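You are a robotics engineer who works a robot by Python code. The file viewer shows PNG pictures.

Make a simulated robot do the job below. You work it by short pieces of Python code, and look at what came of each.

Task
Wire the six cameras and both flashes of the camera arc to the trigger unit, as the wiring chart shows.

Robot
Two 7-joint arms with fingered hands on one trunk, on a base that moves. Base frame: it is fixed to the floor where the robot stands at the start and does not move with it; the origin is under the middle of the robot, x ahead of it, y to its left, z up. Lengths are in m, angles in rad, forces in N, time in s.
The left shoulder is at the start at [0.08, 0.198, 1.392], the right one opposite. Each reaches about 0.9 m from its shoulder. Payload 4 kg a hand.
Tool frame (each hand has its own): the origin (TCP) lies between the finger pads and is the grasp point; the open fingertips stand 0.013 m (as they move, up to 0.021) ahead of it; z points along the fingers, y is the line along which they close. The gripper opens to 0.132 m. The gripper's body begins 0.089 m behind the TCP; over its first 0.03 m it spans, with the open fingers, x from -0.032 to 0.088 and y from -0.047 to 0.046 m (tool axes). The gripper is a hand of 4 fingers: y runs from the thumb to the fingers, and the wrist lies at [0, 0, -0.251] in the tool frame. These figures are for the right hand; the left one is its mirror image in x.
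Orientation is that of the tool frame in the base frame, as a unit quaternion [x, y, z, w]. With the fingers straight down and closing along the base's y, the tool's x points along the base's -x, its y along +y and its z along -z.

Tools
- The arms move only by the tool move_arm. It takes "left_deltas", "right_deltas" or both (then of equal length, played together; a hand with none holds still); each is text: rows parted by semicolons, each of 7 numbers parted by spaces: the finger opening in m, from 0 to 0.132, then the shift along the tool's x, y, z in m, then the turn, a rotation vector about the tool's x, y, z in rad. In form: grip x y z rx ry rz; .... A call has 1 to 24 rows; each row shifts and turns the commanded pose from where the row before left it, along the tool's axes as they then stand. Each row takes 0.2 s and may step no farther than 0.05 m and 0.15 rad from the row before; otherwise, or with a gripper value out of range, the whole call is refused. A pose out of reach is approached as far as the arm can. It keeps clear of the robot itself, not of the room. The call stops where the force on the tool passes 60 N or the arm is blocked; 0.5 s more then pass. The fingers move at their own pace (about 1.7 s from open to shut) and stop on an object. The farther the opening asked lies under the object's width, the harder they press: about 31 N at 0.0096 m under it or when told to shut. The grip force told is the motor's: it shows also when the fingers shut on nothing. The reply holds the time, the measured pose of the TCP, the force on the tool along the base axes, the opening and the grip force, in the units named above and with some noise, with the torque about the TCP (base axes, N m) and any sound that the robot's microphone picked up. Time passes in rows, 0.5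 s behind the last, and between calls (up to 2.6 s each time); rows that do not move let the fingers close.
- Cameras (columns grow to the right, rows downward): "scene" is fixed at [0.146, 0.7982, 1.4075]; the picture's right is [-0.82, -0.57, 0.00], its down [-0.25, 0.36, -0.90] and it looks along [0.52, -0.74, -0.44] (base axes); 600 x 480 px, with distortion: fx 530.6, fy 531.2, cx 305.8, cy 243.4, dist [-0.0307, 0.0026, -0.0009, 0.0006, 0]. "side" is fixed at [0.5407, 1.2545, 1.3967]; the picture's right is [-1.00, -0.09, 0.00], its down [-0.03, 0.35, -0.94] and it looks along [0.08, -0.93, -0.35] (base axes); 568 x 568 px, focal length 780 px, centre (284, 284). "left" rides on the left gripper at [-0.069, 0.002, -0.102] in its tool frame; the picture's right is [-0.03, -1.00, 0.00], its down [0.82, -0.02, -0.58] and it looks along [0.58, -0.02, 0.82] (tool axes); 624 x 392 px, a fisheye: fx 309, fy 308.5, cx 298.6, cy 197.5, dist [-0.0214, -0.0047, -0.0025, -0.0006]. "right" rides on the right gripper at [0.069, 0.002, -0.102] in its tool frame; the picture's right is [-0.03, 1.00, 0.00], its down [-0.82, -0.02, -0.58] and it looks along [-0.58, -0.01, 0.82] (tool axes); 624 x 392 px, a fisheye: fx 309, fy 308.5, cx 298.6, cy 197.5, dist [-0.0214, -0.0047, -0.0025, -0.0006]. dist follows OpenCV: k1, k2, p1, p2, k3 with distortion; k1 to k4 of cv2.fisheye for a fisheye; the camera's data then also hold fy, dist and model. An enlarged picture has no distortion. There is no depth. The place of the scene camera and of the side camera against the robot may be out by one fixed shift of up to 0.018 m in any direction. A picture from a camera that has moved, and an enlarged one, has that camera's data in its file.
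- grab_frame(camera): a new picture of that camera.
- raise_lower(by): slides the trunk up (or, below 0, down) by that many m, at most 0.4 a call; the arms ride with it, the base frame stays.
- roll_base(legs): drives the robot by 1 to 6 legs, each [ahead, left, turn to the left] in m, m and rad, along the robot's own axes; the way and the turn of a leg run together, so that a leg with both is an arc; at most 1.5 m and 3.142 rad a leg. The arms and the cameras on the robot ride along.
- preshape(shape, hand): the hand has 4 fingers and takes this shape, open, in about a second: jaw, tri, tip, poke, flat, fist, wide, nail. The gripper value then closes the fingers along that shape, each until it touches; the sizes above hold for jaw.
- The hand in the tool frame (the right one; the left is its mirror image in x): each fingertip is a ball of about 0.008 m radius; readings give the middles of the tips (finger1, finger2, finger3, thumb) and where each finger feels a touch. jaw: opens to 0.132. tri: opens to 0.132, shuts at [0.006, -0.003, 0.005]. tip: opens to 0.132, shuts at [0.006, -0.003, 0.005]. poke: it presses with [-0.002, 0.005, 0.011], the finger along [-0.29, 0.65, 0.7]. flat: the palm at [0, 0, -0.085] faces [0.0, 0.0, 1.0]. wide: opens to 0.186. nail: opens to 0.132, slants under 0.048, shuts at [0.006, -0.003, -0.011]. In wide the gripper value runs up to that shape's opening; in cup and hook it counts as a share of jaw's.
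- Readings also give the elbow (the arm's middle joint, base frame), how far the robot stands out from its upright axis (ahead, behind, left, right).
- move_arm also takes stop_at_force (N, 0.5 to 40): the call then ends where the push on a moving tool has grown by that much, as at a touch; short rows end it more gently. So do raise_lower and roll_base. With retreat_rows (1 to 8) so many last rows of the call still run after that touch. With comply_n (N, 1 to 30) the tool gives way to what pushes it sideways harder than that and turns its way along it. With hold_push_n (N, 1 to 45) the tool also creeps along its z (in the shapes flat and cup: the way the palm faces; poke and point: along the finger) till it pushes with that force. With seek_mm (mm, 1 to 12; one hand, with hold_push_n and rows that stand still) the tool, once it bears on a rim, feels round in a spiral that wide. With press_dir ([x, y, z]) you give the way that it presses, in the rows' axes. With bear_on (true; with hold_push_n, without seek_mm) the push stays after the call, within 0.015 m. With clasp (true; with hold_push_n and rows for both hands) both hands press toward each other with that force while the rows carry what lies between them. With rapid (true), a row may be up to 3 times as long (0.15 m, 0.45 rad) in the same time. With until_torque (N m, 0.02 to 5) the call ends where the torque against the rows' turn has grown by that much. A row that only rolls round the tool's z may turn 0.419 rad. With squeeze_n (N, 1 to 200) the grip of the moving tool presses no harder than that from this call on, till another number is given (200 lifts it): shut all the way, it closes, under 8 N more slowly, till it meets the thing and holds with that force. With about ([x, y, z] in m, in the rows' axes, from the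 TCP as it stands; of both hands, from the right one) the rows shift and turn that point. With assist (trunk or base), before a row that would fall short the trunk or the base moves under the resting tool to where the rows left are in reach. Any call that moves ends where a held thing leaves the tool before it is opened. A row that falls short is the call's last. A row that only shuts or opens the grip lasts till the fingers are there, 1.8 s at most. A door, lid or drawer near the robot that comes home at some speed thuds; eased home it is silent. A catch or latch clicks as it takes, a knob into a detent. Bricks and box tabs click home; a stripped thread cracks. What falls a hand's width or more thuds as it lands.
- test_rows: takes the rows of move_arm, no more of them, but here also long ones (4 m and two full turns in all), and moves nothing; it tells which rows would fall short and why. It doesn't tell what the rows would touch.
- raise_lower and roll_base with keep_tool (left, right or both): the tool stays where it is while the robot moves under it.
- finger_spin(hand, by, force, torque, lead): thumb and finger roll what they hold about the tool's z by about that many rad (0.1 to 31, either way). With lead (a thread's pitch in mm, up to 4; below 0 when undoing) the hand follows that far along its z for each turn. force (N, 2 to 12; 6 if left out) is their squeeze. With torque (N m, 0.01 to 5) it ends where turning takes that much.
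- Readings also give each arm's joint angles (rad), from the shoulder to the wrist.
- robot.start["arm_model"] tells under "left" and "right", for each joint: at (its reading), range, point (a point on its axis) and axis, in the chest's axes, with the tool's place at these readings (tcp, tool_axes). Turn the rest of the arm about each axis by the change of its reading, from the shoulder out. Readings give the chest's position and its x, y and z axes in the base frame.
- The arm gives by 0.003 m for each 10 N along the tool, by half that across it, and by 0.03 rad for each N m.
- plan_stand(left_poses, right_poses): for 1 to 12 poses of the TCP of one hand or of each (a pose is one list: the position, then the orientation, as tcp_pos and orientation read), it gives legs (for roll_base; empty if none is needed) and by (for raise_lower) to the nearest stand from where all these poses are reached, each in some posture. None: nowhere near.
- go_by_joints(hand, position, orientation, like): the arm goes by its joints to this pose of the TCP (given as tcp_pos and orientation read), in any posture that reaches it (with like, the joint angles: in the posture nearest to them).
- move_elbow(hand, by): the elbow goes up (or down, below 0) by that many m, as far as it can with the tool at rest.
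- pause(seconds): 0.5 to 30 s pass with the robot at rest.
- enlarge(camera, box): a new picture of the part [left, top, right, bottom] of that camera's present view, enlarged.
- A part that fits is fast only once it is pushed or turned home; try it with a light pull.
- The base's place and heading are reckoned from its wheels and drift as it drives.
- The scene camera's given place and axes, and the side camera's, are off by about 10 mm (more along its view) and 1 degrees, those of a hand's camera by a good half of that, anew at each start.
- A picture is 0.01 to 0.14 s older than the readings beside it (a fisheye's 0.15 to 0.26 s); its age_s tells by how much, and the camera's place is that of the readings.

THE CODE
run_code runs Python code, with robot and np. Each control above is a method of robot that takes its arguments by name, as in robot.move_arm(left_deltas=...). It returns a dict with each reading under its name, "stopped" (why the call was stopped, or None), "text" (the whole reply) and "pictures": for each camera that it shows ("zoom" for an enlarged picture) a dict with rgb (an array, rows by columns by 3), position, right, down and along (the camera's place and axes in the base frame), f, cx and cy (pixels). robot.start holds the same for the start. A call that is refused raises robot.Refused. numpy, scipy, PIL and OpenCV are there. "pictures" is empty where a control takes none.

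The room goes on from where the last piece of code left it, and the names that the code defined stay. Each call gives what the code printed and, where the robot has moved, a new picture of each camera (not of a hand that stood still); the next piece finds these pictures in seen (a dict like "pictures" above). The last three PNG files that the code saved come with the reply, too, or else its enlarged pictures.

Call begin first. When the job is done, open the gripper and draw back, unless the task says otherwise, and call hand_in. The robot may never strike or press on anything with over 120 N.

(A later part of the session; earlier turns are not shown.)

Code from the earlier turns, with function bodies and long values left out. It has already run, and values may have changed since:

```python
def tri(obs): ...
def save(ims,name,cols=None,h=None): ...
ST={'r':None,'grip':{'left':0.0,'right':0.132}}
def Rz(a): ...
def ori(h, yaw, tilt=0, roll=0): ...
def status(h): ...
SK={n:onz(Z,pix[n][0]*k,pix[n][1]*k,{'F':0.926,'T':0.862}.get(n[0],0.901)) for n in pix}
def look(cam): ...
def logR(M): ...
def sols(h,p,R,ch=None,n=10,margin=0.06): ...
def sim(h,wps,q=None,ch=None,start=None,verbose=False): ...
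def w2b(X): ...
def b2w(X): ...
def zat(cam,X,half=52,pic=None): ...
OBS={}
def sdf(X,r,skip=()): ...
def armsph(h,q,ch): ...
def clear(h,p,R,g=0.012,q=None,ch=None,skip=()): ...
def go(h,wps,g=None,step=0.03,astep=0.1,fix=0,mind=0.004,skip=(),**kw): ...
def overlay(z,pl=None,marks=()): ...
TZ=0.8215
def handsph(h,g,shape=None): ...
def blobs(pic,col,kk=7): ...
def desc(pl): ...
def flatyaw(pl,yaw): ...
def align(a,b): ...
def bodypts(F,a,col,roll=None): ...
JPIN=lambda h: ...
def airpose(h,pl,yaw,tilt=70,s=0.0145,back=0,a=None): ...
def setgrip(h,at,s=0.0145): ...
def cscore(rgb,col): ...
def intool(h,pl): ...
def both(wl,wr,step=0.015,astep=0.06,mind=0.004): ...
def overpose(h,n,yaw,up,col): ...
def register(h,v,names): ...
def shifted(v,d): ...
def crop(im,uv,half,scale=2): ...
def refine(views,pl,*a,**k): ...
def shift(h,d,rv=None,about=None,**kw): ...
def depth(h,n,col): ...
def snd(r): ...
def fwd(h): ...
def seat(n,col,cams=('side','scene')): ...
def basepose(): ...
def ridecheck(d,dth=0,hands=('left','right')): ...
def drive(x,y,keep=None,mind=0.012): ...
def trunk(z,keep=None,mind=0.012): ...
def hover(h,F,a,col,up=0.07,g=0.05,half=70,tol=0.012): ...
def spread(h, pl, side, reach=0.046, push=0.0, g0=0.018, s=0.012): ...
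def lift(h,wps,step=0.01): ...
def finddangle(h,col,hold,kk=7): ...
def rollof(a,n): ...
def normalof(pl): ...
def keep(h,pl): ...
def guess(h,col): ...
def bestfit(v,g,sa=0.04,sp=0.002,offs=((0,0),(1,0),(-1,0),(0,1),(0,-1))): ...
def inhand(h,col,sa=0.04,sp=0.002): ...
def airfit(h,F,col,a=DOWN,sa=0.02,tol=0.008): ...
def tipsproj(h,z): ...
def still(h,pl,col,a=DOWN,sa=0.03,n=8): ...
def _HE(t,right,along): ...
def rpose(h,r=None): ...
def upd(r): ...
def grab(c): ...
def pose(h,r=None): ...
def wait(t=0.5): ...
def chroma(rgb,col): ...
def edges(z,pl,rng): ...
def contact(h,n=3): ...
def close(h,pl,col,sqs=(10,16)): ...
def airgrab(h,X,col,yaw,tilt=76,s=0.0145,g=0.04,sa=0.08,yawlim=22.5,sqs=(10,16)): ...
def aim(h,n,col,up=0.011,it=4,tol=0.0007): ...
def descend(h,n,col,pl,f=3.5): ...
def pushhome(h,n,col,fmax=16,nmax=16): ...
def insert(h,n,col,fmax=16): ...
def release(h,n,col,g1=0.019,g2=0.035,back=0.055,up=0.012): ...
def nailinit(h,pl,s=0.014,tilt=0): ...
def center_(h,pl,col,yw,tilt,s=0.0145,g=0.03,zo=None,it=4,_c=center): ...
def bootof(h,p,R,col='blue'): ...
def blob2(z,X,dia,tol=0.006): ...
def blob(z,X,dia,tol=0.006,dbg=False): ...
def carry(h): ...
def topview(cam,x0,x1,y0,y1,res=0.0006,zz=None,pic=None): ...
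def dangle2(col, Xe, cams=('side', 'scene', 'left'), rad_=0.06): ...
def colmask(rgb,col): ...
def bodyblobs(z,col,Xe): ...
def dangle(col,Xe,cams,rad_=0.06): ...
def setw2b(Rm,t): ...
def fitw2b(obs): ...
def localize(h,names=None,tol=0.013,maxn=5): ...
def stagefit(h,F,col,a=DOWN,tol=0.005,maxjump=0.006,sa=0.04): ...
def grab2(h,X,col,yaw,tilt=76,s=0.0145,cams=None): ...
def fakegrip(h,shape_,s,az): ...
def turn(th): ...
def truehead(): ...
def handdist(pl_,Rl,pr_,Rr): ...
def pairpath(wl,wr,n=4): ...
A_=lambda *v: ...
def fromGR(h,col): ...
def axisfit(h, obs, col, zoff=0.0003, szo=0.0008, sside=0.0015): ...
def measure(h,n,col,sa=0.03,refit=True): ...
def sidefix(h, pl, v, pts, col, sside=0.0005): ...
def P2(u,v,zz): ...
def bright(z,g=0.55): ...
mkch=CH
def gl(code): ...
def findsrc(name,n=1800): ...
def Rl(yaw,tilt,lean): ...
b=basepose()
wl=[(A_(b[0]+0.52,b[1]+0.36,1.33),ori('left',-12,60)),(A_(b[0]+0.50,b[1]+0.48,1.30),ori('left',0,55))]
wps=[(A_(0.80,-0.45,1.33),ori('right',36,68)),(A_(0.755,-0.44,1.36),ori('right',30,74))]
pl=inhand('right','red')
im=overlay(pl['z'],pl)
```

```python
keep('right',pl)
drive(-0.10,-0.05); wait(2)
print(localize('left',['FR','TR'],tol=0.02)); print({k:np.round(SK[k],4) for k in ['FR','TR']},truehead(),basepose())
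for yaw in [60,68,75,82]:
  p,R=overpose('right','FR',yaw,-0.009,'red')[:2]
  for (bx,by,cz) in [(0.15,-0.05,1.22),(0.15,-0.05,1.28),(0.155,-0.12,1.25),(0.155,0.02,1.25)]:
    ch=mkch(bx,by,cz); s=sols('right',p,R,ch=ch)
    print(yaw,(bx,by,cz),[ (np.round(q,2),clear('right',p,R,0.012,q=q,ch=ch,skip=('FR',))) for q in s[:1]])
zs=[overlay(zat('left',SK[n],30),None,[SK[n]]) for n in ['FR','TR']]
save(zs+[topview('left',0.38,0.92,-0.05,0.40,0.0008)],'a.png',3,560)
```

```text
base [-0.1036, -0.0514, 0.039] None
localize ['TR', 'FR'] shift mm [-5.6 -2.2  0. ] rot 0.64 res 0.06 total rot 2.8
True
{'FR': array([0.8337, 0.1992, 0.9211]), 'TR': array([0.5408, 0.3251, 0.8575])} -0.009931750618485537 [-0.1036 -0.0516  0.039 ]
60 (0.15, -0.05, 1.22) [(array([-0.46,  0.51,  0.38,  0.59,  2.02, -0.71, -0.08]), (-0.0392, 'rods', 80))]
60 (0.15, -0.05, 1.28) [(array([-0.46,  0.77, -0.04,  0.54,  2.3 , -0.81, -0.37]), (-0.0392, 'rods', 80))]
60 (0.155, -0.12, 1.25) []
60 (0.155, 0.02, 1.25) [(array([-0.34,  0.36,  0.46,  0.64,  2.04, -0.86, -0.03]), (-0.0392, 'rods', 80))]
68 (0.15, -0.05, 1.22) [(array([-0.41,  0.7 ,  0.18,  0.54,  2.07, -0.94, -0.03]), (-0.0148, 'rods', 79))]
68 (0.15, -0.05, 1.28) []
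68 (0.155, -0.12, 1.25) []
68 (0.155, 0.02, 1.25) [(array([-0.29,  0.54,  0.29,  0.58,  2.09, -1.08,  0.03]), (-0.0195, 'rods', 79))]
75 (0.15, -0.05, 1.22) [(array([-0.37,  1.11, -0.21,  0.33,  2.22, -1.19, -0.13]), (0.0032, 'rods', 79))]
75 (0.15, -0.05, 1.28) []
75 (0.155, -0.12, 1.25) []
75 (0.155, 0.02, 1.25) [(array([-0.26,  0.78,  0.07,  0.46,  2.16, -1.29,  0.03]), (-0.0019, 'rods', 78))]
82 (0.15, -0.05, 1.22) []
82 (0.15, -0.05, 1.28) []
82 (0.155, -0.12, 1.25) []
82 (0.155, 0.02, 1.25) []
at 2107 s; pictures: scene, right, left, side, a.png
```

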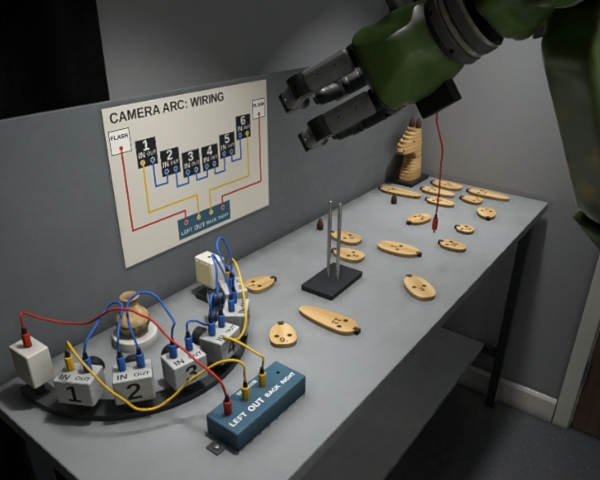

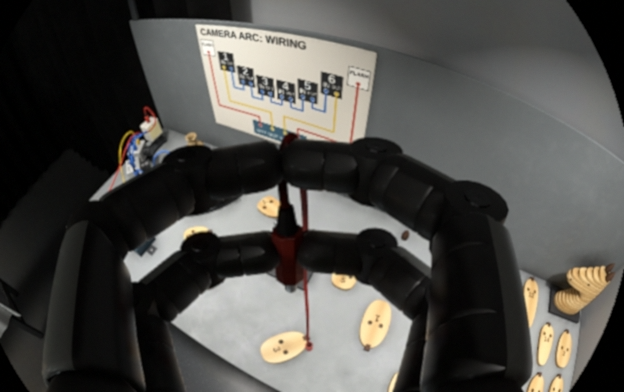

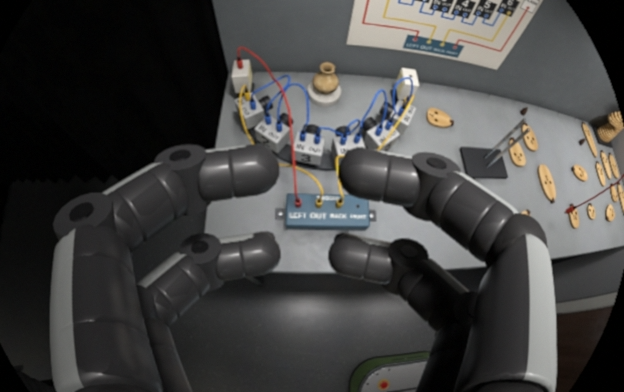

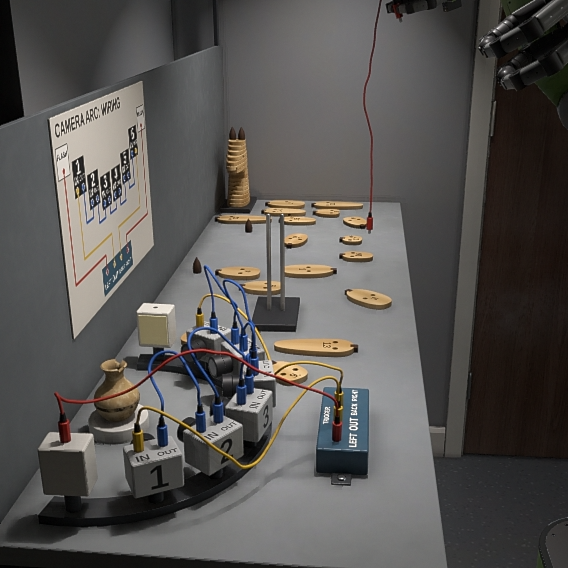

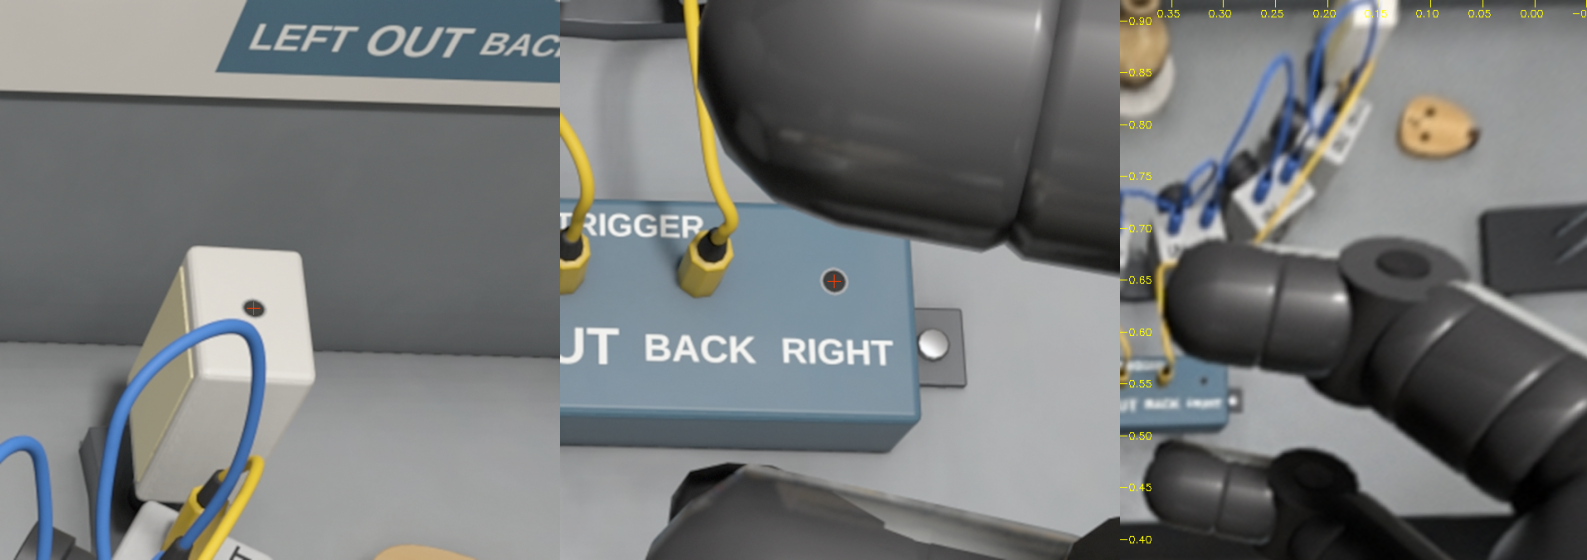

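```python
print({k:(np.round(v[0],3).tolist(),np.round(v[1],3).tolist()) for k,v in OBS.items() if k.startswith('cab') or k in('rods','wall') or '6' in k})
cabs=tuple(k for k in OBS if k.startswith('cab'))
def clearall(h,p,R,g,q,ch,skip=(),n=4):
    S=handsph(h,g).copy(); S[:,:3]=S[:,:3]@R.T+p
    if q is not None: S=np.vstack([S,armsph(h,q,ch)])
    out=[]; sk=list(skip)
    for i in range(n):
        b_=sdf(S[:,:3],S[:,3],tuple(sk)); out.append(b_); sk.append(b_[1])
    return out
for yaw in [15,20,25,30,35,72,76,80,84]:
  p,R=overpose('right','FR',yaw,-0.009,'red')[:2]
  for (bx,by,cz) in ([(0.12,0.28,1.25),(0.12,0.38,1.25)] if yaw<50 else [(0.17,-0.02,1.20),(0.17,0.03,1.20),(0.17,-0.06,1.18)]):
    ch=mkch(bx,by,cz); s=sols('right',p,R,ch=ch)
    print(yaw,(bx,by,cz),[ (np.round(q,2).tolist(),clearall('right',p,R,0.012,q,ch,skip=('FR',))) for q in s[:1]])
```

```text
{'wall': ([0.958, -0.165, 1.05], [0.05, 0.8, 0.3]), 'rods': ([0.666, -0.04, 0.92], [0.025, 0.018, 0.11]), 'cam6': ([0.744, 0.165, 0.859], [0.022, 0.028, 0.04]), 'lens6': ([0.762, 0.194, 0.875], [0.014, 0.016, 0.016]), 'plug6O': ([0.759, 0.163, 0.911], [0.006, 0.006, 0.012]), 'boot6O': ([0.759, 0.163, 0.929], [0.003, 0.003, 0.008]), 'cabA': ([0.748, 0.462, 0.98], [0.025, 0.03, 0.035]), 'cabB': ([0.715, 0.395, 0.975], [0.03, 0.025, 0.035]), 'plug6I': ([0.735, 0.177, 0.911], [0.006, 0.006, 0.012]), 'boot6I': ([0.735, 0.177, 0.929], [0.003, 0.003, 0.008]), 'cabC': ([0.742, 0.205, 0.985], [0.02, 0.02, 0.04]), 'cabD': ([0.72, 0.26, 0.985], [0.025, 0.02, 0.04]), 'cabE': ([0.675, 0.32, 0.95], [0.015, 0.035, 0.03]), 'cabY': ([0.58, 0.355, 0.9], [0.03, 0.04, 0.03])}
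15 (0.12, 0.28, 1.25) [([-0.13, 0.06, 0.26, 1.38, -1.91, 0.16, -2.87], [(-0.0088, 'boot6O', 12), (0.0005, 'plug6O', 12), (0.0077, 'flFR', 13), (0.0077, 'plug6I', 52)])]
15 (0.12, 0.38, 1.25) [([0.12, -0.22, 0.92, 0.84, 1.98, -0.46, -0.16], [(-0.0088, 'boot6O', 12), (0.0005, 'plug6O', 12), (0.0077, 'flFR', 13), (0.0077, 'plug6I', 52)])]
20 (0.12, 0.28, 1.25) [([-0.08, 0.3, -0.21, 1.63, -1.9, 0.32, -2.94], [(-0.0051, 'boot6O', 11), (0.001, 'plug6O', 12), (0.0077, 'flFR', 14), (0.0136, 'cabC', 35)])]
20 (0.12, 0.38, 1.25) [([0.17, -0.18, 0.91, 0.8, 1.96, -0.61, -0.06], [(-0.0051, 'boot6O', 11), (0.001, 'plug6O', 12), (0.0077, 'flFR', 14), (0.0136, 'cabC', 35)])]
25 (0.12, 0.28, 1.25) [([-0.03, -0.17, 0.89, 0.81, 1.98, -0.49, -0.15], [(-0.0014, 'boot6O', 11), (0.0019, 'plug6O', 11), (0.0076, 'flFR', 14), (0.0159, 'cabC', 34)])]
25 (0.12, 0.38, 1.25) [([0.21, -0.12, 0.87, 0.78, 1.96, -0.76, 0.02], [(-0.0014, 'boot6O', 11), (0.0019, 'plug6O', 11), (0.0076, 'flFR', 14), (0.0159, 'cabC', 34)])]
30 (0.12, 0.28, 1.25) [([0.01, -0.12, 0.87, 0.77, 1.97, -0.64, -0.05], [(0.0008, 'boot6O', 10), (0.0028, 'rods', 80), (0.003, 'plug6O', 10), (0.0076, 'flFR', 14)])]
30 (0.12, 0.38, 1.25) [([0.24, -0.05, 0.81, 0.76, 1.97, -0.91, 0.09], [(0.0008, 'boot6O', 10), (0.0028, 'rods', 80), (0.003, 'plug6O', 10), (0.0076, 'flFR', 14)])]
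35 (0.12, 0.28, 1.25) [([0.05, -0.06, 0.82, 0.75, 1.97, -0.79, 0.02], [(-0.0181, 'rods', 80), (0.0036, 'boot6O', 9), (0.0052, 'plug6O', 9), (0.0076, 'flFR', 14)])]
35 (0.12, 0.38, 1.25) [([0.28, 0.04, 0.74, 0.73, 2.0, -1.05, 0.15], [(-0.0181, 'rods', 80), (0.0036, 'boot6O', 9), (0.0052, 'plug6O', 9), (0.0076, 'flFR', 14)])]
72 (0.17, -0.02, 1.2) [([-0.35, 0.49, 0.5, 0.52, 2.01, -1.07, 0.15], [(-0.0074, 'rods', 79), (0.0075, 'flFR', 15), (0.0246, 'plug6O', 6), (0.0258, 'boot6O', 6)])]
72 (0.17, 0.03, 1.2) [([-0.26, 0.38, 0.62, 0.53, 2.01, -1.18, 0.22], [(-0.011, 'rods', 79), (0.0075, 'flFR', 15), (0.0246, 'plug6O', 6), (0.0258, 'boot6O', 6)])]
72 (0.17, -0.06, 1.18) [([-0.42, 0.57, 0.47, 0.49, 1.98, -0.99, 0.14], [(-0.0046, 'rods', 79), (0.0075, 'flFR', 15), (0.0246, 'plug6O', 6), (0.0258, 'boot6O', 6)])]
76 (0.17, -0.02, 1.2) [([-0.33, 0.6, 0.38, 0.5, 2.05, -1.18, 0.17], [(0.0043, 'rods', 79), (0.0075, 'flFR', 15), (0.0267, 'plug6O', 5), (0.0278, 'boot6O', 5)])]
76 (0.17, 0.03, 1.2) [([-0.25, 0.48, 0.51, 0.51, 2.05, -1.28, 0.24], [(-0.0013, 'rods', 78), (0.0075, 'flFR', 15), (0.0267, 'plug6O', 5), (0.0278, 'boot6O', 5)])]
76 (0.17, -0.06, 1.18) [([-0.4, 0.68, 0.34, 0.47, 2.02, -1.1, 0.15], [(0.0069, 'rods', 79), (0.0075, 'flFR', 15), (0.0267, 'plug6O', 5), (0.0278, 'boot6O', 5)])]
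80 (0.17, -0.02, 1.2) [([-0.32, 0.74, 0.24, 0.46, 2.09, -1.29, 0.17], [(0.0075, 'flFR', 15), (0.0093, 'rods', 78), (0.0283, 'plug6O', 5), (0.0295, 'boot6O', 5)])]
80 (0.17, 0.03, 1.2) [([-0.23, 0.6, 0.4, 0.47, 2.1, -1.39, 0.25], [(0.0023, 'rods', 78), (0.0075, 'flFR', 15), (0.0283, 'plug6O', 5), (0.0295, 'boot6O', 5)])]
80 (0.17, -0.06, 1.18) [([-0.38, 0.83, 0.18, 0.44, 2.07, -1.21, 0.15], [(0.0075, 'flFR', 15), (0.0146, 'rods', 78), (0.0283, 'plug6O', 5), (0.0295, 'boot6O', 5)])]
84 (0.17, -0.02, 1.2) [([-0.31, 0.94, 0.03, 0.38, 2.15, -1.41, 0.14], [(0.0075, 'flFR', 15), (0.0158, 'rods', 78), (0.0298, 'plug6O', 4), (0.0307, 'boot6O', 4)])]
84 (0.17, 0.03, 1.2) [([-0.22, 0.76, 0.36, 0.24, 2.17, -1.51, 0.19], [(0.0075, 'flFR', 15), (0.0091, 'rods', 78), (0.0298, 'plug6O', 4), (0.0307, 'boot6O', 4)])]
84 (0.17, -0.06, 1.18) [([-0.37, 1.11, -0.12, 0.33, 2.16, -1.34, 0.07], [(0.0075, 'flFR', 15), (0.0209, 'rods', 78), (0.0298, 'plug6O', 4), (0.0307, 'boot6O', 4)])]
at 2107 s; pictures: none, as the robot has not moved
```

```python
print(b2w(A_(0.165,-0.06,0)[None]), w2b(A_(0.666,-0.04,1.03)))
PW=[((0.485,0.185,1.262),60,70,(0.0,-0.06,1.30)),((0.60,0.195,1.20),65,70,(0.0,-0.06,1.30)),((0.60,0.195,1.20),65,70,(0.165,-0.06,1.24)),((0.70,0.19,1.14),75,72,(0.165,-0.06,1.24)),((0.70,0.19,1.14),75,72,(0.165,-0.06,1.18)),((0.80,0.19,1.07),80,78,(0.165,-0.06,1.18)),((0.835,0.205,1.01),81,92,(0.165,-0.06,1.18))]
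for P_,yw,tl,(bx,by,cz) in PW:
    p=A_(*P_); R=ori('right',yw,tl); ch=(A_(bx+0.004,by,cz),Rz(0.039)); s=sols('right',p,R,ch=ch)
    print(P_,yw,tl,(bx,by,cz),[ (np.round(q,2).tolist(),clearall('right',p,R,0.012,q,ch,skip=('FR',),n=2)) for q in s[:1]])
for yaw in (79,81,83):
  for hd in (0.039,-0.1,0.2):
    p,R=overpose('right','FR',yaw,-0.009,'red')[:2]; ch=(A_(0.169,-0.06,1.18),Rz(hd)); s=sols('right',p,R,ch=ch)
    print(yaw,hd,[ (np.round(q,2).tolist(),clearall('right',p,R,0.012,q,ch,skip=('FR','flFR'),n=3)) for q in s[:1]])
t=topview('scene',0.38,0.92,-0.08,0.40,0.0008); t2=topview('side',0.38,0.92,-0.08,0.40,0.0008)
save([t,t2],'a.png',2,675)
```

```text
[[ 0.1515 -0.0876  0.    ]] [0.6765 0.0127 1.03  ]
(0.485, 0.185, 1.262) 60 70 (0.0, -0.06, 1.3) [([-0.66, 0.63, 0.11, 2.1, 2.8, 2.01, -2.34], [(0.2176, 'table', 74), (0.2798, 'rods', 20)])]
(0.6, 0.195, 1.2) 65 70 (0.0, -0.06, 1.3) [([-0.48, 0.12, 1.52, 0.4, -2.77, 1.19, -2.55], [(0.1904, 'rods', 21), (0.1969, 'cabC', 17)])]
(0.6, 0.195, 1.2) 65 70 (0.165, -0.06, 1.24) [([-0.72, 0.5, 0.29, 2.09, 2.8, 2.06, -2.36], [(0.1108, 'table', 74), (0.1533, 'rods', 75)])]
(0.7, 0.19, 1.14) 75 72 (0.165, -0.06, 1.24) [([-0.47, -0.07, 1.52, 0.66, -2.68, 1.37, -2.69], [(0.1063, 'rods', 66), (0.1155, 'cabC', 13)])]
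(0.7, 0.19, 1.14) 75 72 (0.165, -0.06, 1.18) [([-0.46, 0.07, 1.52, 0.66, -2.76, 1.48, -2.63], [(0.1063, 'rods', 66), (0.1155, 'cabC', 13)])]
(0.8, 0.19, 1.07) 80 78 (0.165, -0.06, 1.18) [([-0.34, 0.5, 0.79, 0.73, -2.43, 1.41, -2.94], [(0.0417, 'rods', 78), (0.0619, 'cabC', 4)])]
(0.835, 0.205, 1.01) 81 92 (0.165, -0.06, 1.18) [([-0.33, 0.67, 0.57, 0.35, 1.94, -1.23, 0.35], [(0.0188, 'rods', 78), (0.0345, 'wall', 21)])]
79 0.039 [([-0.34, 0.75, 0.27, 0.46, 2.05, -1.18, 0.16], [(0.0132, 'rods', 78), (0.0279, 'plug6O', 5), (0.0291, 'boot6O', 5)])]
79 -0.1 []
79 0.2 [([-0.18, 0.46, 0.59, 0.49, 2.01, -1.18, 0.25], [(0.0127, 'rods', 78), (0.0279, 'plug6O', 5), (0.0291, 'boot6O', 5)])]
81 0.039 [([-0.34, 0.83, 0.19, 0.44, 2.08, -1.24, 0.16], [(0.0156, 'rods', 78), (0.0288, 'plug6O', 5), (0.03, 'boot6O', 5)])]
81 -0.1 []
81 0.2 [([-0.17, 0.51, 0.54, 0.48, 2.03, -1.24, 0.26], [(0.0151, 'rods', 78), (0.0288, 'plug6O', 5), (0.03, 'boot6O', 5)])]
83 0.039 [([-0.33, 0.93, 0.07, 0.4, 2.11, -1.3, 0.14], [(0.0188, 'rods', 78), (0.0295, 'plug6O', 4), (0.0305, 'boot6O', 4)])]
83 -0.1 []
83 0.2 [([-0.16, 0.57, 0.48, 0.46, 2.05, -1.29, 0.26], [(0.0181, 'rods', 78), (0.0295, 'plug6O', 4), (0.0305, 'boot6O', 4)])]
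at 2107 s; pictures: a.png
```

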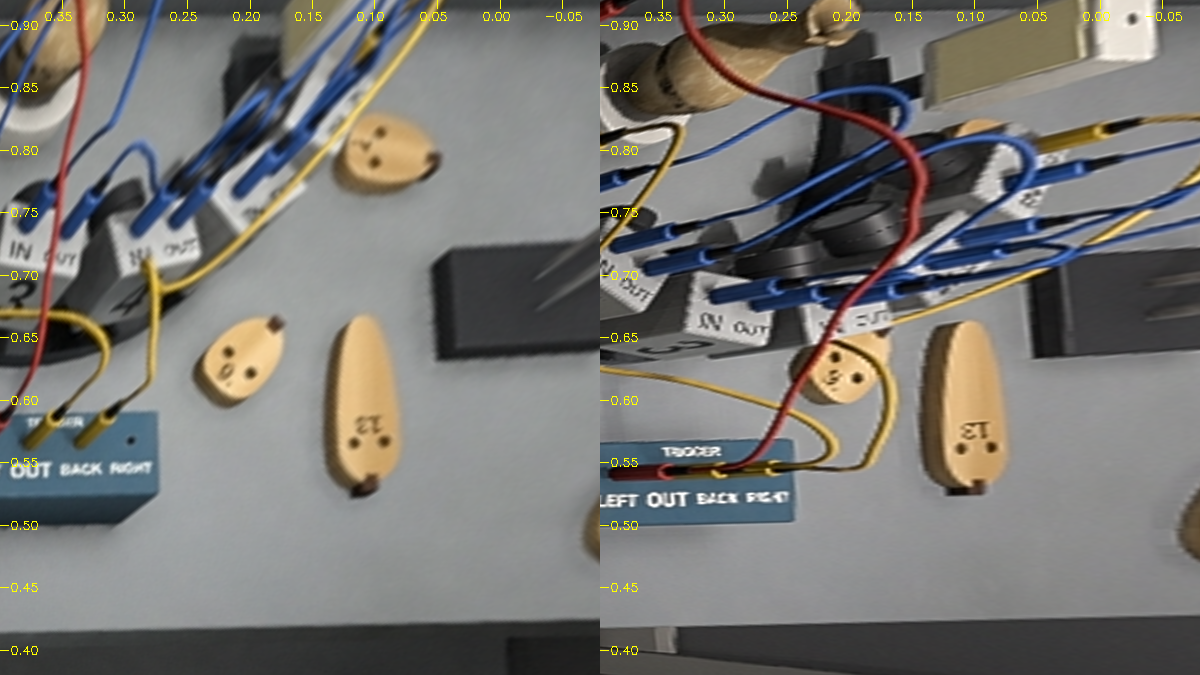

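```python
wps=[(A_(0.49,0.0,1.35),ori('right',45,72)),(A_(0.485,0.18,1.32),ori('right',58,70))]
print(sim('right',wps,verbose=True)[:2])
lift('right',wps,step=0.012)
drive(0.0,-0.06,keep='right'); 
wps=[(A_(0.485,0.18,1.262),ori('right',60,70))]
lift('right',wps,step=0.008); wait(3); status('right')
zs_=zat('side',A_(0.50,0.21,0.85),45); zc=zat('scene',A_(0.50,0.21,0.85),45); zl=zat('left',A_(0.50,0.21,0.85),45)
save([zs_,zc,zl],'a.png',3,568)
```

```text
0.0 [-0.18  0.15  1.3   1.3   1.14 -1.88  1.97]
   0.0 [-0.49  0.4   1.08  1.06  0.95 -1.65  1.8 ]
(np.float64(0.0), np.float64(0.14))
right w 0.0008 f 19.6 tips [[-0.0181, 0.0102, -0.0123], [-0.0178, -0.0113, -0.0118]] touch [None, [-0.0177, 0.0048, -0.011], [-0.0185, -0.0057, -0.012], None] F [-0.6, 0.1, -0.9]
base [-0.0038, -0.0593, 0.047] None
right w 0.0008 f 20.0 tips [[-0.0181, 0.0102, -0.0123], [-0.0178, -0.0113, -0.0118]] touch [None, [-0.0185, 0.0049, -0.0123], [-0.0178, -0.0059, -0.0113], None] F [-0.1, -0.2, -0.8]
right p [0.4828, 0.1808, 1.265] q [-0.648, -0.208, 1.524, 1.141, 0.796, -1.515, 1.78] F [1.0, 1.6, -0.1] w 0.0008 19.7 elbow [0.194, -0.1688, 1.1365] chest [0.0017, -0.058, 1.3091]
at 2122 s; pictures: scene, right, left, side, a.png
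```

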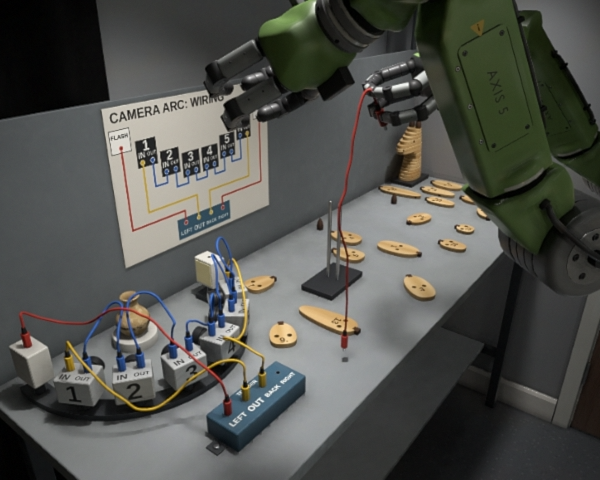

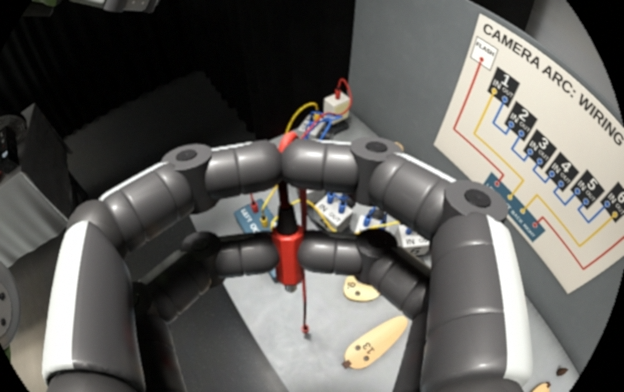

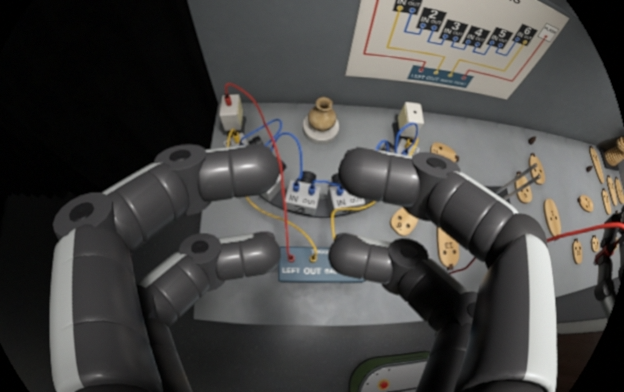

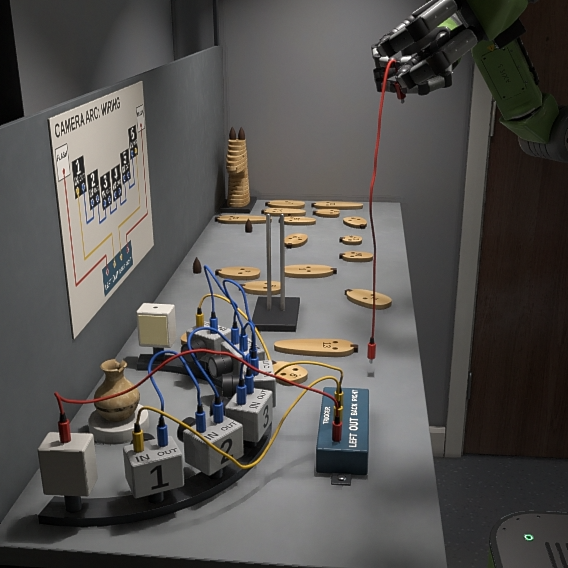

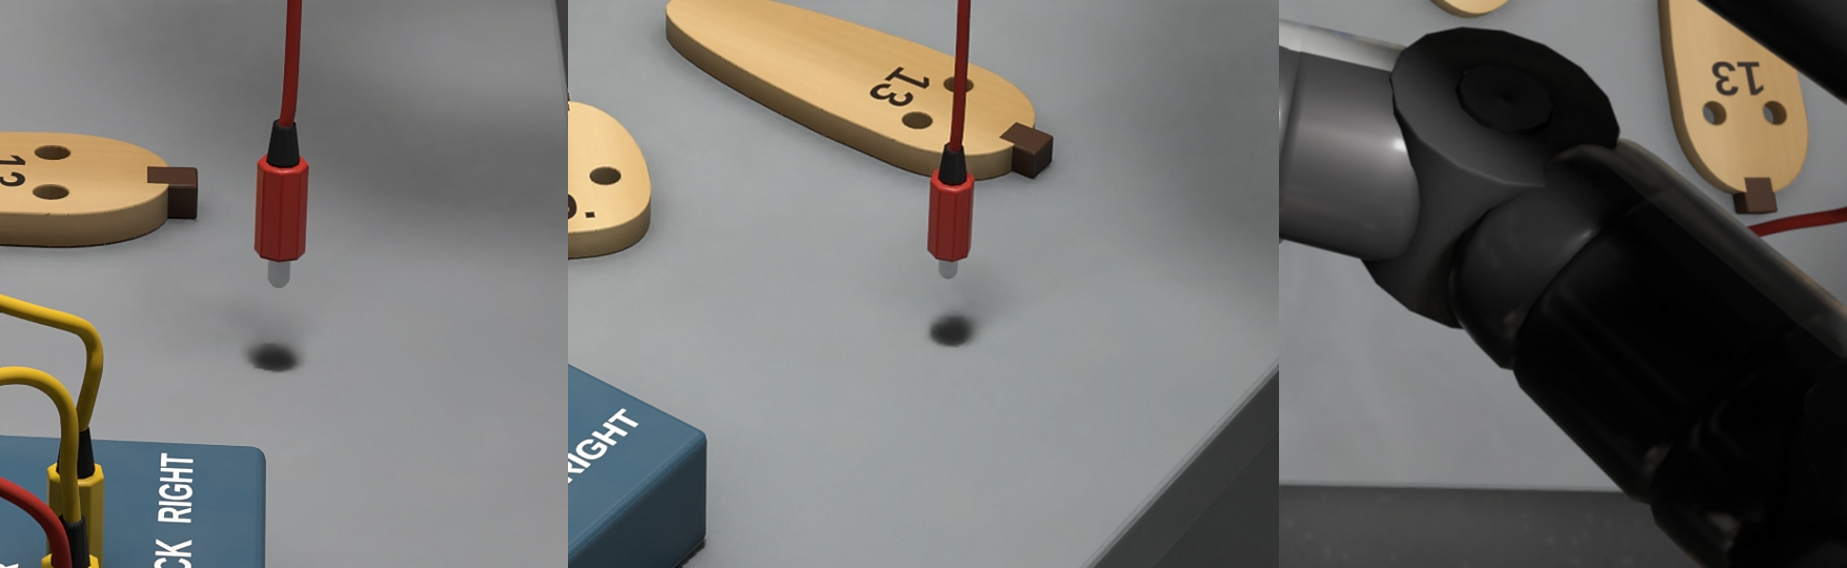

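```python
X,e=tri([(zs_,279,287),(zc,(948-568)*600/711,279*480/568)]); print(X,e)
p,R=pose('right'); d_=A_(0.497,0.203,TZ)-X; print(d_)
assert np.linalg.norm(d_)<0.04
p1=p+[d_[0],d_[1],0]; lift('right',[(p1+[0,0,d_[2]+0.008],R)],step=0.005); wait(1.5)
p2=p1+[0,0,d_[2]-0.003]
wps=[(p2,R),(p2+[0.03,0.009,-0.016],R),(p2+[0.085,0.025,-0.045],ori('right',64,70))]
print(sim('right',wps,verbose=True)[:2])
lift('right',wps,step=0.006); wait(1)
zs_=zat('side',A_(0.53,0.21,0.85),55); zr=zat('right',A_(0.53,0.21,0.83),60)
save([zs_,zr,zat('scene',A_(0.53,0.21,0.85),55)],'a.png',3,520)
```

```text
[0.5    0.1961 0.8427] [0.0002, 0.0002]
[-0.003   0.0069 -0.0212]
right w 0.0008 f 20.2 tips [[-0.0181, 0.0102, -0.0123], [-0.0178, -0.0113, -0.0118]] touch [None, [-0.0187, 0.0049, -0.0116], [-0.018, -0.0062, -0.0118], None] F [-0.5, 0.5, 0.4]
   0.0 [-0.65 -0.17  1.34  1.28  0.79 -1.51  1.78]
   0.0 [-0.62 -0.05  1.21  1.25  0.81 -1.46  1.72]
   0.0 [-0.54  0.15  1.03  1.08  0.93 -1.36  1.52]
(np.float64(0.0), np.float64(0.1))
right w 0.0008 f 20.1 tips [[-0.0181, 0.0102, -0.0123], [-0.0178, -0.0113, -0.0118]] touch [None, [-0.018, 0.0043, -0.0127], [-0.0185, -0.0058, -0.0119], None] F [0.7, -1.0, 0.1]
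at 2134 s; pictures: scene, right, side, a.png
```

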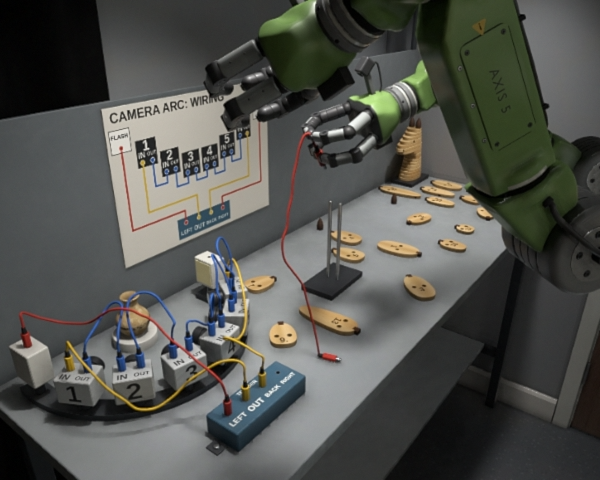

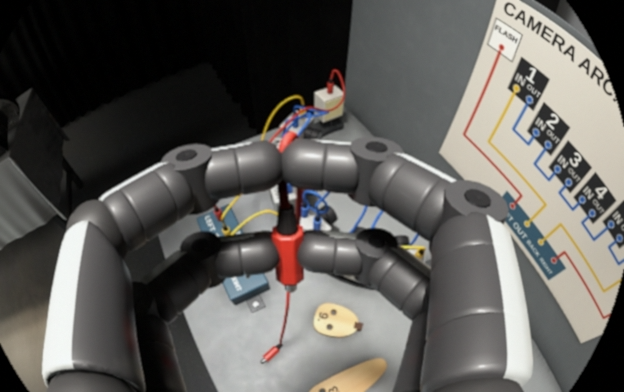

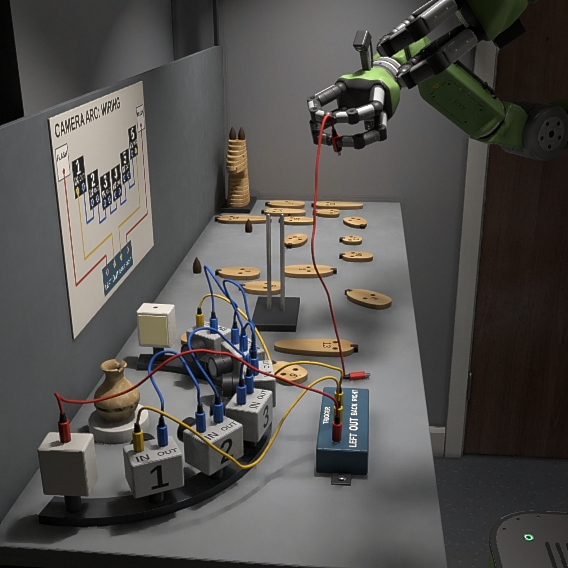

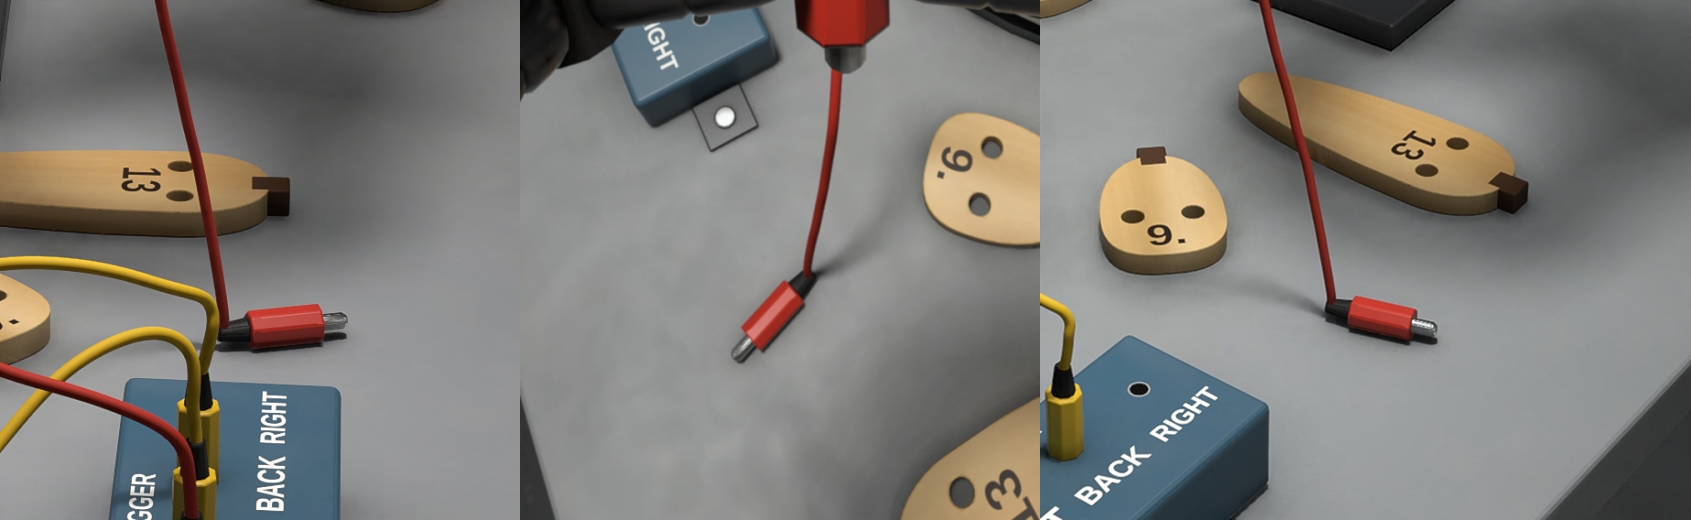

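```python
wps=[(A_(0.66,0.205,1.16),ori('right',72,72))]
print(sim('right',wps,verbose=True)[:2])
lift('right',wps,step=0.01)
drive(0.165,-0.055,keep='right'); status('right')
trunk(1.20,keep='right'); status('right'); status('left')
print(basepose(),truehead())
print(localize('right',['FR'],tol=0.015)); print({k:np.round(SK[k],4) for k in ['FR','TR']})
save([overlay(zat('right',SK['FR'],40),None,[SK['FR']]),overlay(zat('left',SK['FR'],40),None,[SK['FR']]),zat('side',A_(0.68,0.15,0.97),130)],'a.png',3,560)
```

```text
0.0 [-0.39  0.5   0.79  0.65  1.28 -1.24  1.  ]
(np.float64(0.0), np.float64(0.14))
right w 0.0007 f 19.9 tips [[-0.0181, 0.0102, -0.0123], [-0.0178, -0.0113, -0.0118]] touch [None, [-0.0176, 0.0047, -0.012], [-0.0179, -0.0063, -0.0119], None] F [0.4, 0.2, -0.2]
base [0.1555, -0.0581, 0.044] None
right p [0.6503, 0.2048, 1.1643] q [-0.567, -0.288, 1.337, 1.072, 1.058, -1.241, 1.285] F [0.1, 0.1, -0.2] w 0.0007 19.9 elbow [0.3436, -0.1816, 1.1118] chest [0.1627, -0.0542, 1.3252]
chest [0.1623, -0.0549, 1.2403] None
right p [0.6492, 0.204, 1.1642] q [-0.565, -0.145, 1.422, 1.044, 1.068, -1.435, 1.494] F [1.1, 0.0, -0.3] w 0.0007 20.4 elbow [0.3685, -0.1658, 1.0613] chest [0.1623, -0.0549, 1.2403]
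left p [0.6549, 0.434, 1.1992] q [0.881, 0.038, 1.449, 1.154, 1.581, -2.313, 2.019] F [0.2, 0.5, -0.2] w 0.0187 0.0 elbow [0.3396, 0.2855, 1.0954] chest [0.1623, -0.0549, 1.2403]
[ 0.1554 -0.0581  0.044 ] -0.004931750618485539
no sockets seen
True
{'FR': array([0.8337, 0.1992, 0.9211]), 'TR': array([0.5408, 0.3251, 0.8575])}
at 2148 s; pictures: scene, right, left, side, a.png
```

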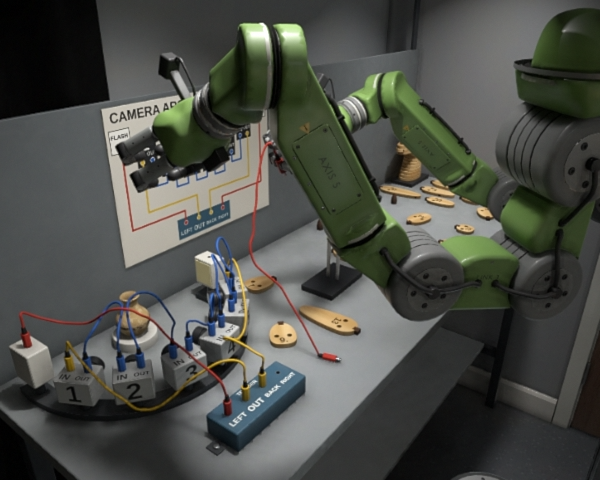

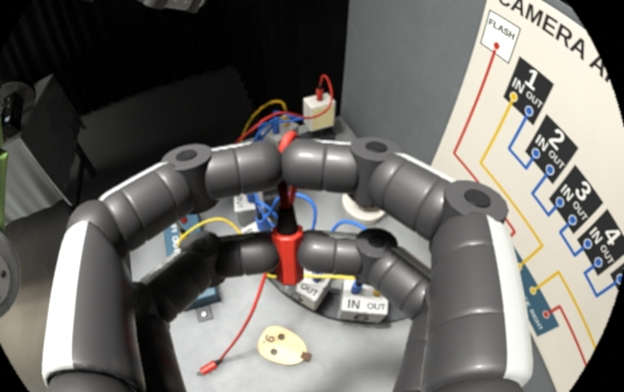

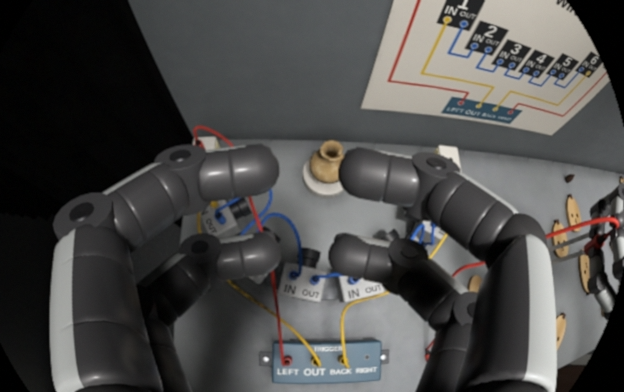

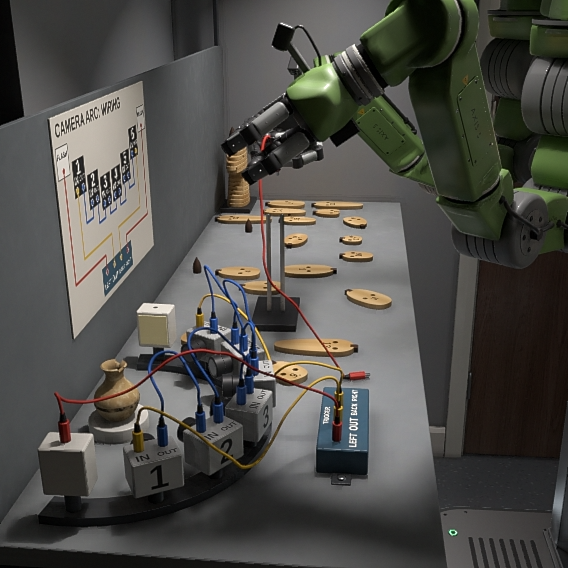

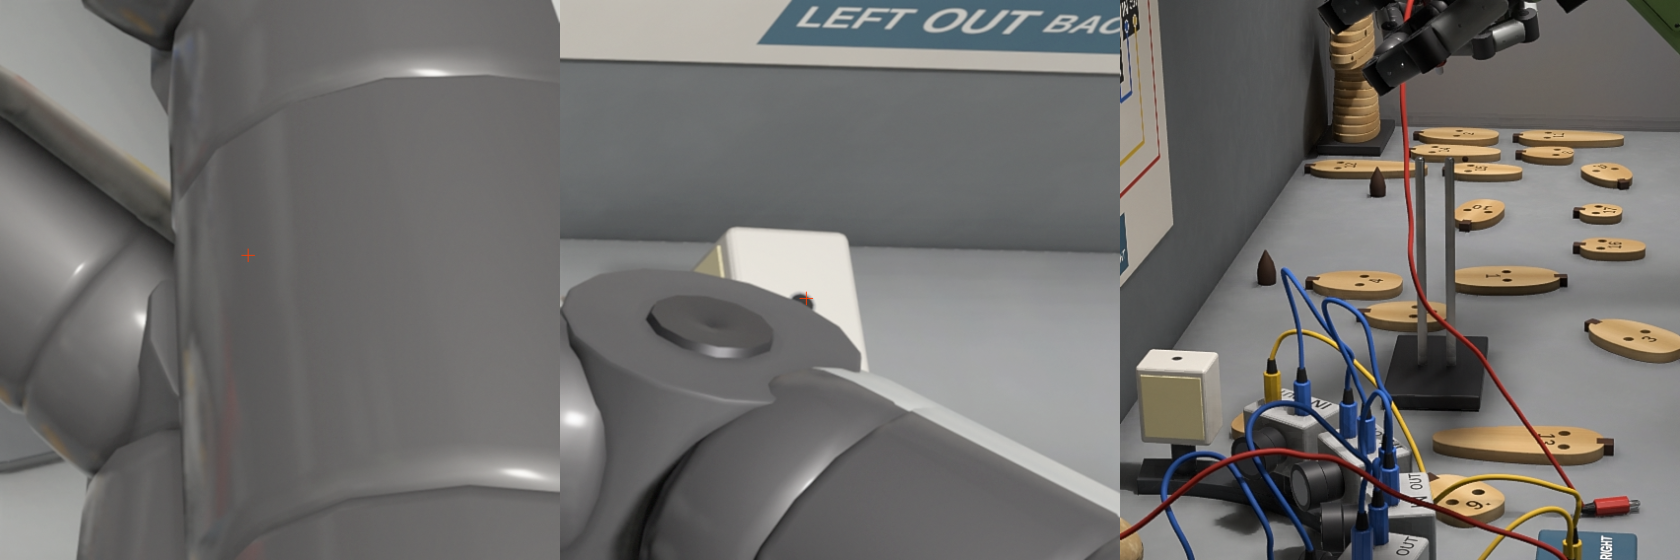

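```python
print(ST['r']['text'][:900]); findsrc('trunk')
def rowsto(h,wps):
    p,R=pose(h); rows=[]
    for p1,R1 in wps:
        rows.append([ST['grip'][h],*(R.T@(p1-p)),*logR(R.T@R1)]); p,R=p1,R1
    return '; '.join(' '.join('%.5f'%x for x in r_) for r_ in rows)
wps=[(A_(0.80,0.195,1.07),ori('right',80,78)),overpose('right','FR',80,0.04,'red')[:2],overpose('right','FR',80,-0.012,'red')[:2]]
print(robot.test_rows(right_deltas=rowsto('right',wps))['text'])
```

```text
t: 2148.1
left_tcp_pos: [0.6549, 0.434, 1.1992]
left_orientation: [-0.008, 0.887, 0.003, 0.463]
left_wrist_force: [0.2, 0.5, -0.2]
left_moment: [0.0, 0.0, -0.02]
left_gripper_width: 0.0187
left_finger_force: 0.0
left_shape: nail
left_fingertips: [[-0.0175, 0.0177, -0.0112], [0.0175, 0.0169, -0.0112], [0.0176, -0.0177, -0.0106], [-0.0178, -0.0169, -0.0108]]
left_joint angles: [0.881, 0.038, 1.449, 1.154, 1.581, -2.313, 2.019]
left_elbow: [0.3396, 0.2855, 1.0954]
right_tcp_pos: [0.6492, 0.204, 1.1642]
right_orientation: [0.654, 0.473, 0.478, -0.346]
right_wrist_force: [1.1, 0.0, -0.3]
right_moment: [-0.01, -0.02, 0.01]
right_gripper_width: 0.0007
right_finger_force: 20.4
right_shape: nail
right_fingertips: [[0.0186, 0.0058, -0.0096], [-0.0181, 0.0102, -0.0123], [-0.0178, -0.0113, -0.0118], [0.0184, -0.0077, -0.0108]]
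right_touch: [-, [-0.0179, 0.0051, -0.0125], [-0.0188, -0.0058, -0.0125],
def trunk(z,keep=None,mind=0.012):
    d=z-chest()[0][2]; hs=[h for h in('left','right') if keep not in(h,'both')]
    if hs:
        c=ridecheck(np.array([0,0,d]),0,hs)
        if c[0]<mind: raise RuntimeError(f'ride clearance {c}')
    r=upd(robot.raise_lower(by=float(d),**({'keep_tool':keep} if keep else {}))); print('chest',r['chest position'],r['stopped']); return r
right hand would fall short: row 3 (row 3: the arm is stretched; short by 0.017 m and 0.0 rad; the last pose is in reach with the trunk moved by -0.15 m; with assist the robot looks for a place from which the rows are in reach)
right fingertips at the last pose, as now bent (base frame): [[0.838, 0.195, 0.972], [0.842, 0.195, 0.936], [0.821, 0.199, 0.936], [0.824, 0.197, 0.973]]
at 2148 s; pictures: scene, side
```

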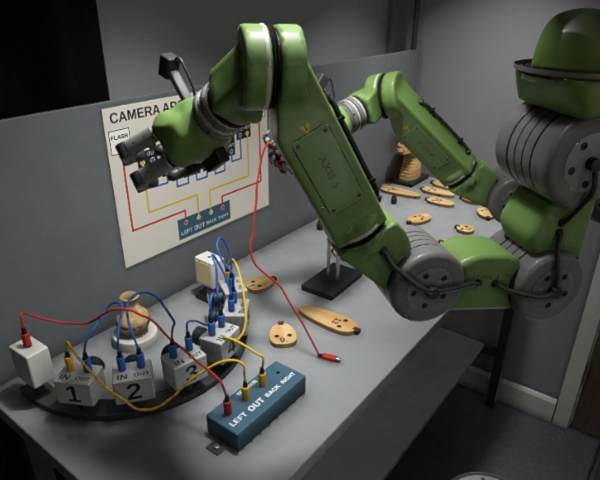

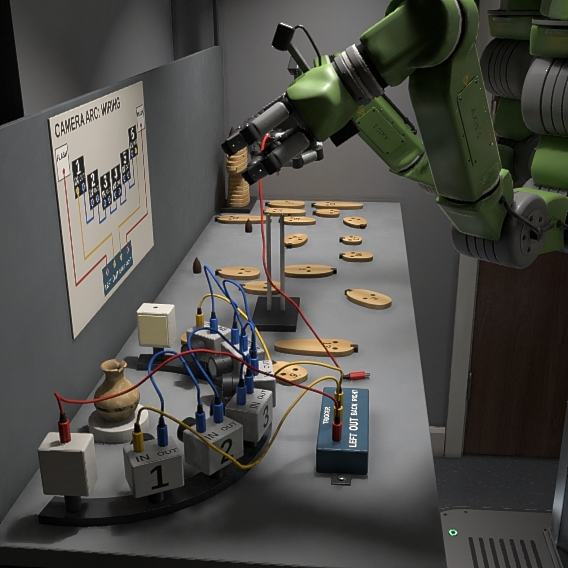

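```python
trunk(1.15,keep='right'); status('right')
drive(0.173,-0.055,keep='right'); status('right'); status('left')
print(robot.test_rows(right_deltas=rowsto('right',wps))['text'])
print(sim('right',wps,verbose=True)[:2])
print([l for l in ST['r']['text'].split('\n') if 'stands' in l or 'ahead' in l])
save([look('side'),look('scene')],'a.png',2,500)
```

```text
chest [0.1629, -0.0541, 1.1714] None
right p [0.6499, 0.2051, 1.1647] q [-0.565, 0.031, 1.463, 0.97, 1.098, -1.581, 1.641] F [0.1, 0.8, 0.1] w 0.0007 20.0 elbow [0.3922, -0.1501, 1.0253] chest [0.1629, -0.0541, 1.1714]
Traceback (most recent call last):
  File "code265", line 2, in <module>
    drive(0.173,-0.055,keep='right'); status('right'); status('left')
    ~~~~~^^^^^^^^^^^^^^^^^^^^^^^^^^^
AssertionError
at 2152 s; pictures: scene, left, side
```

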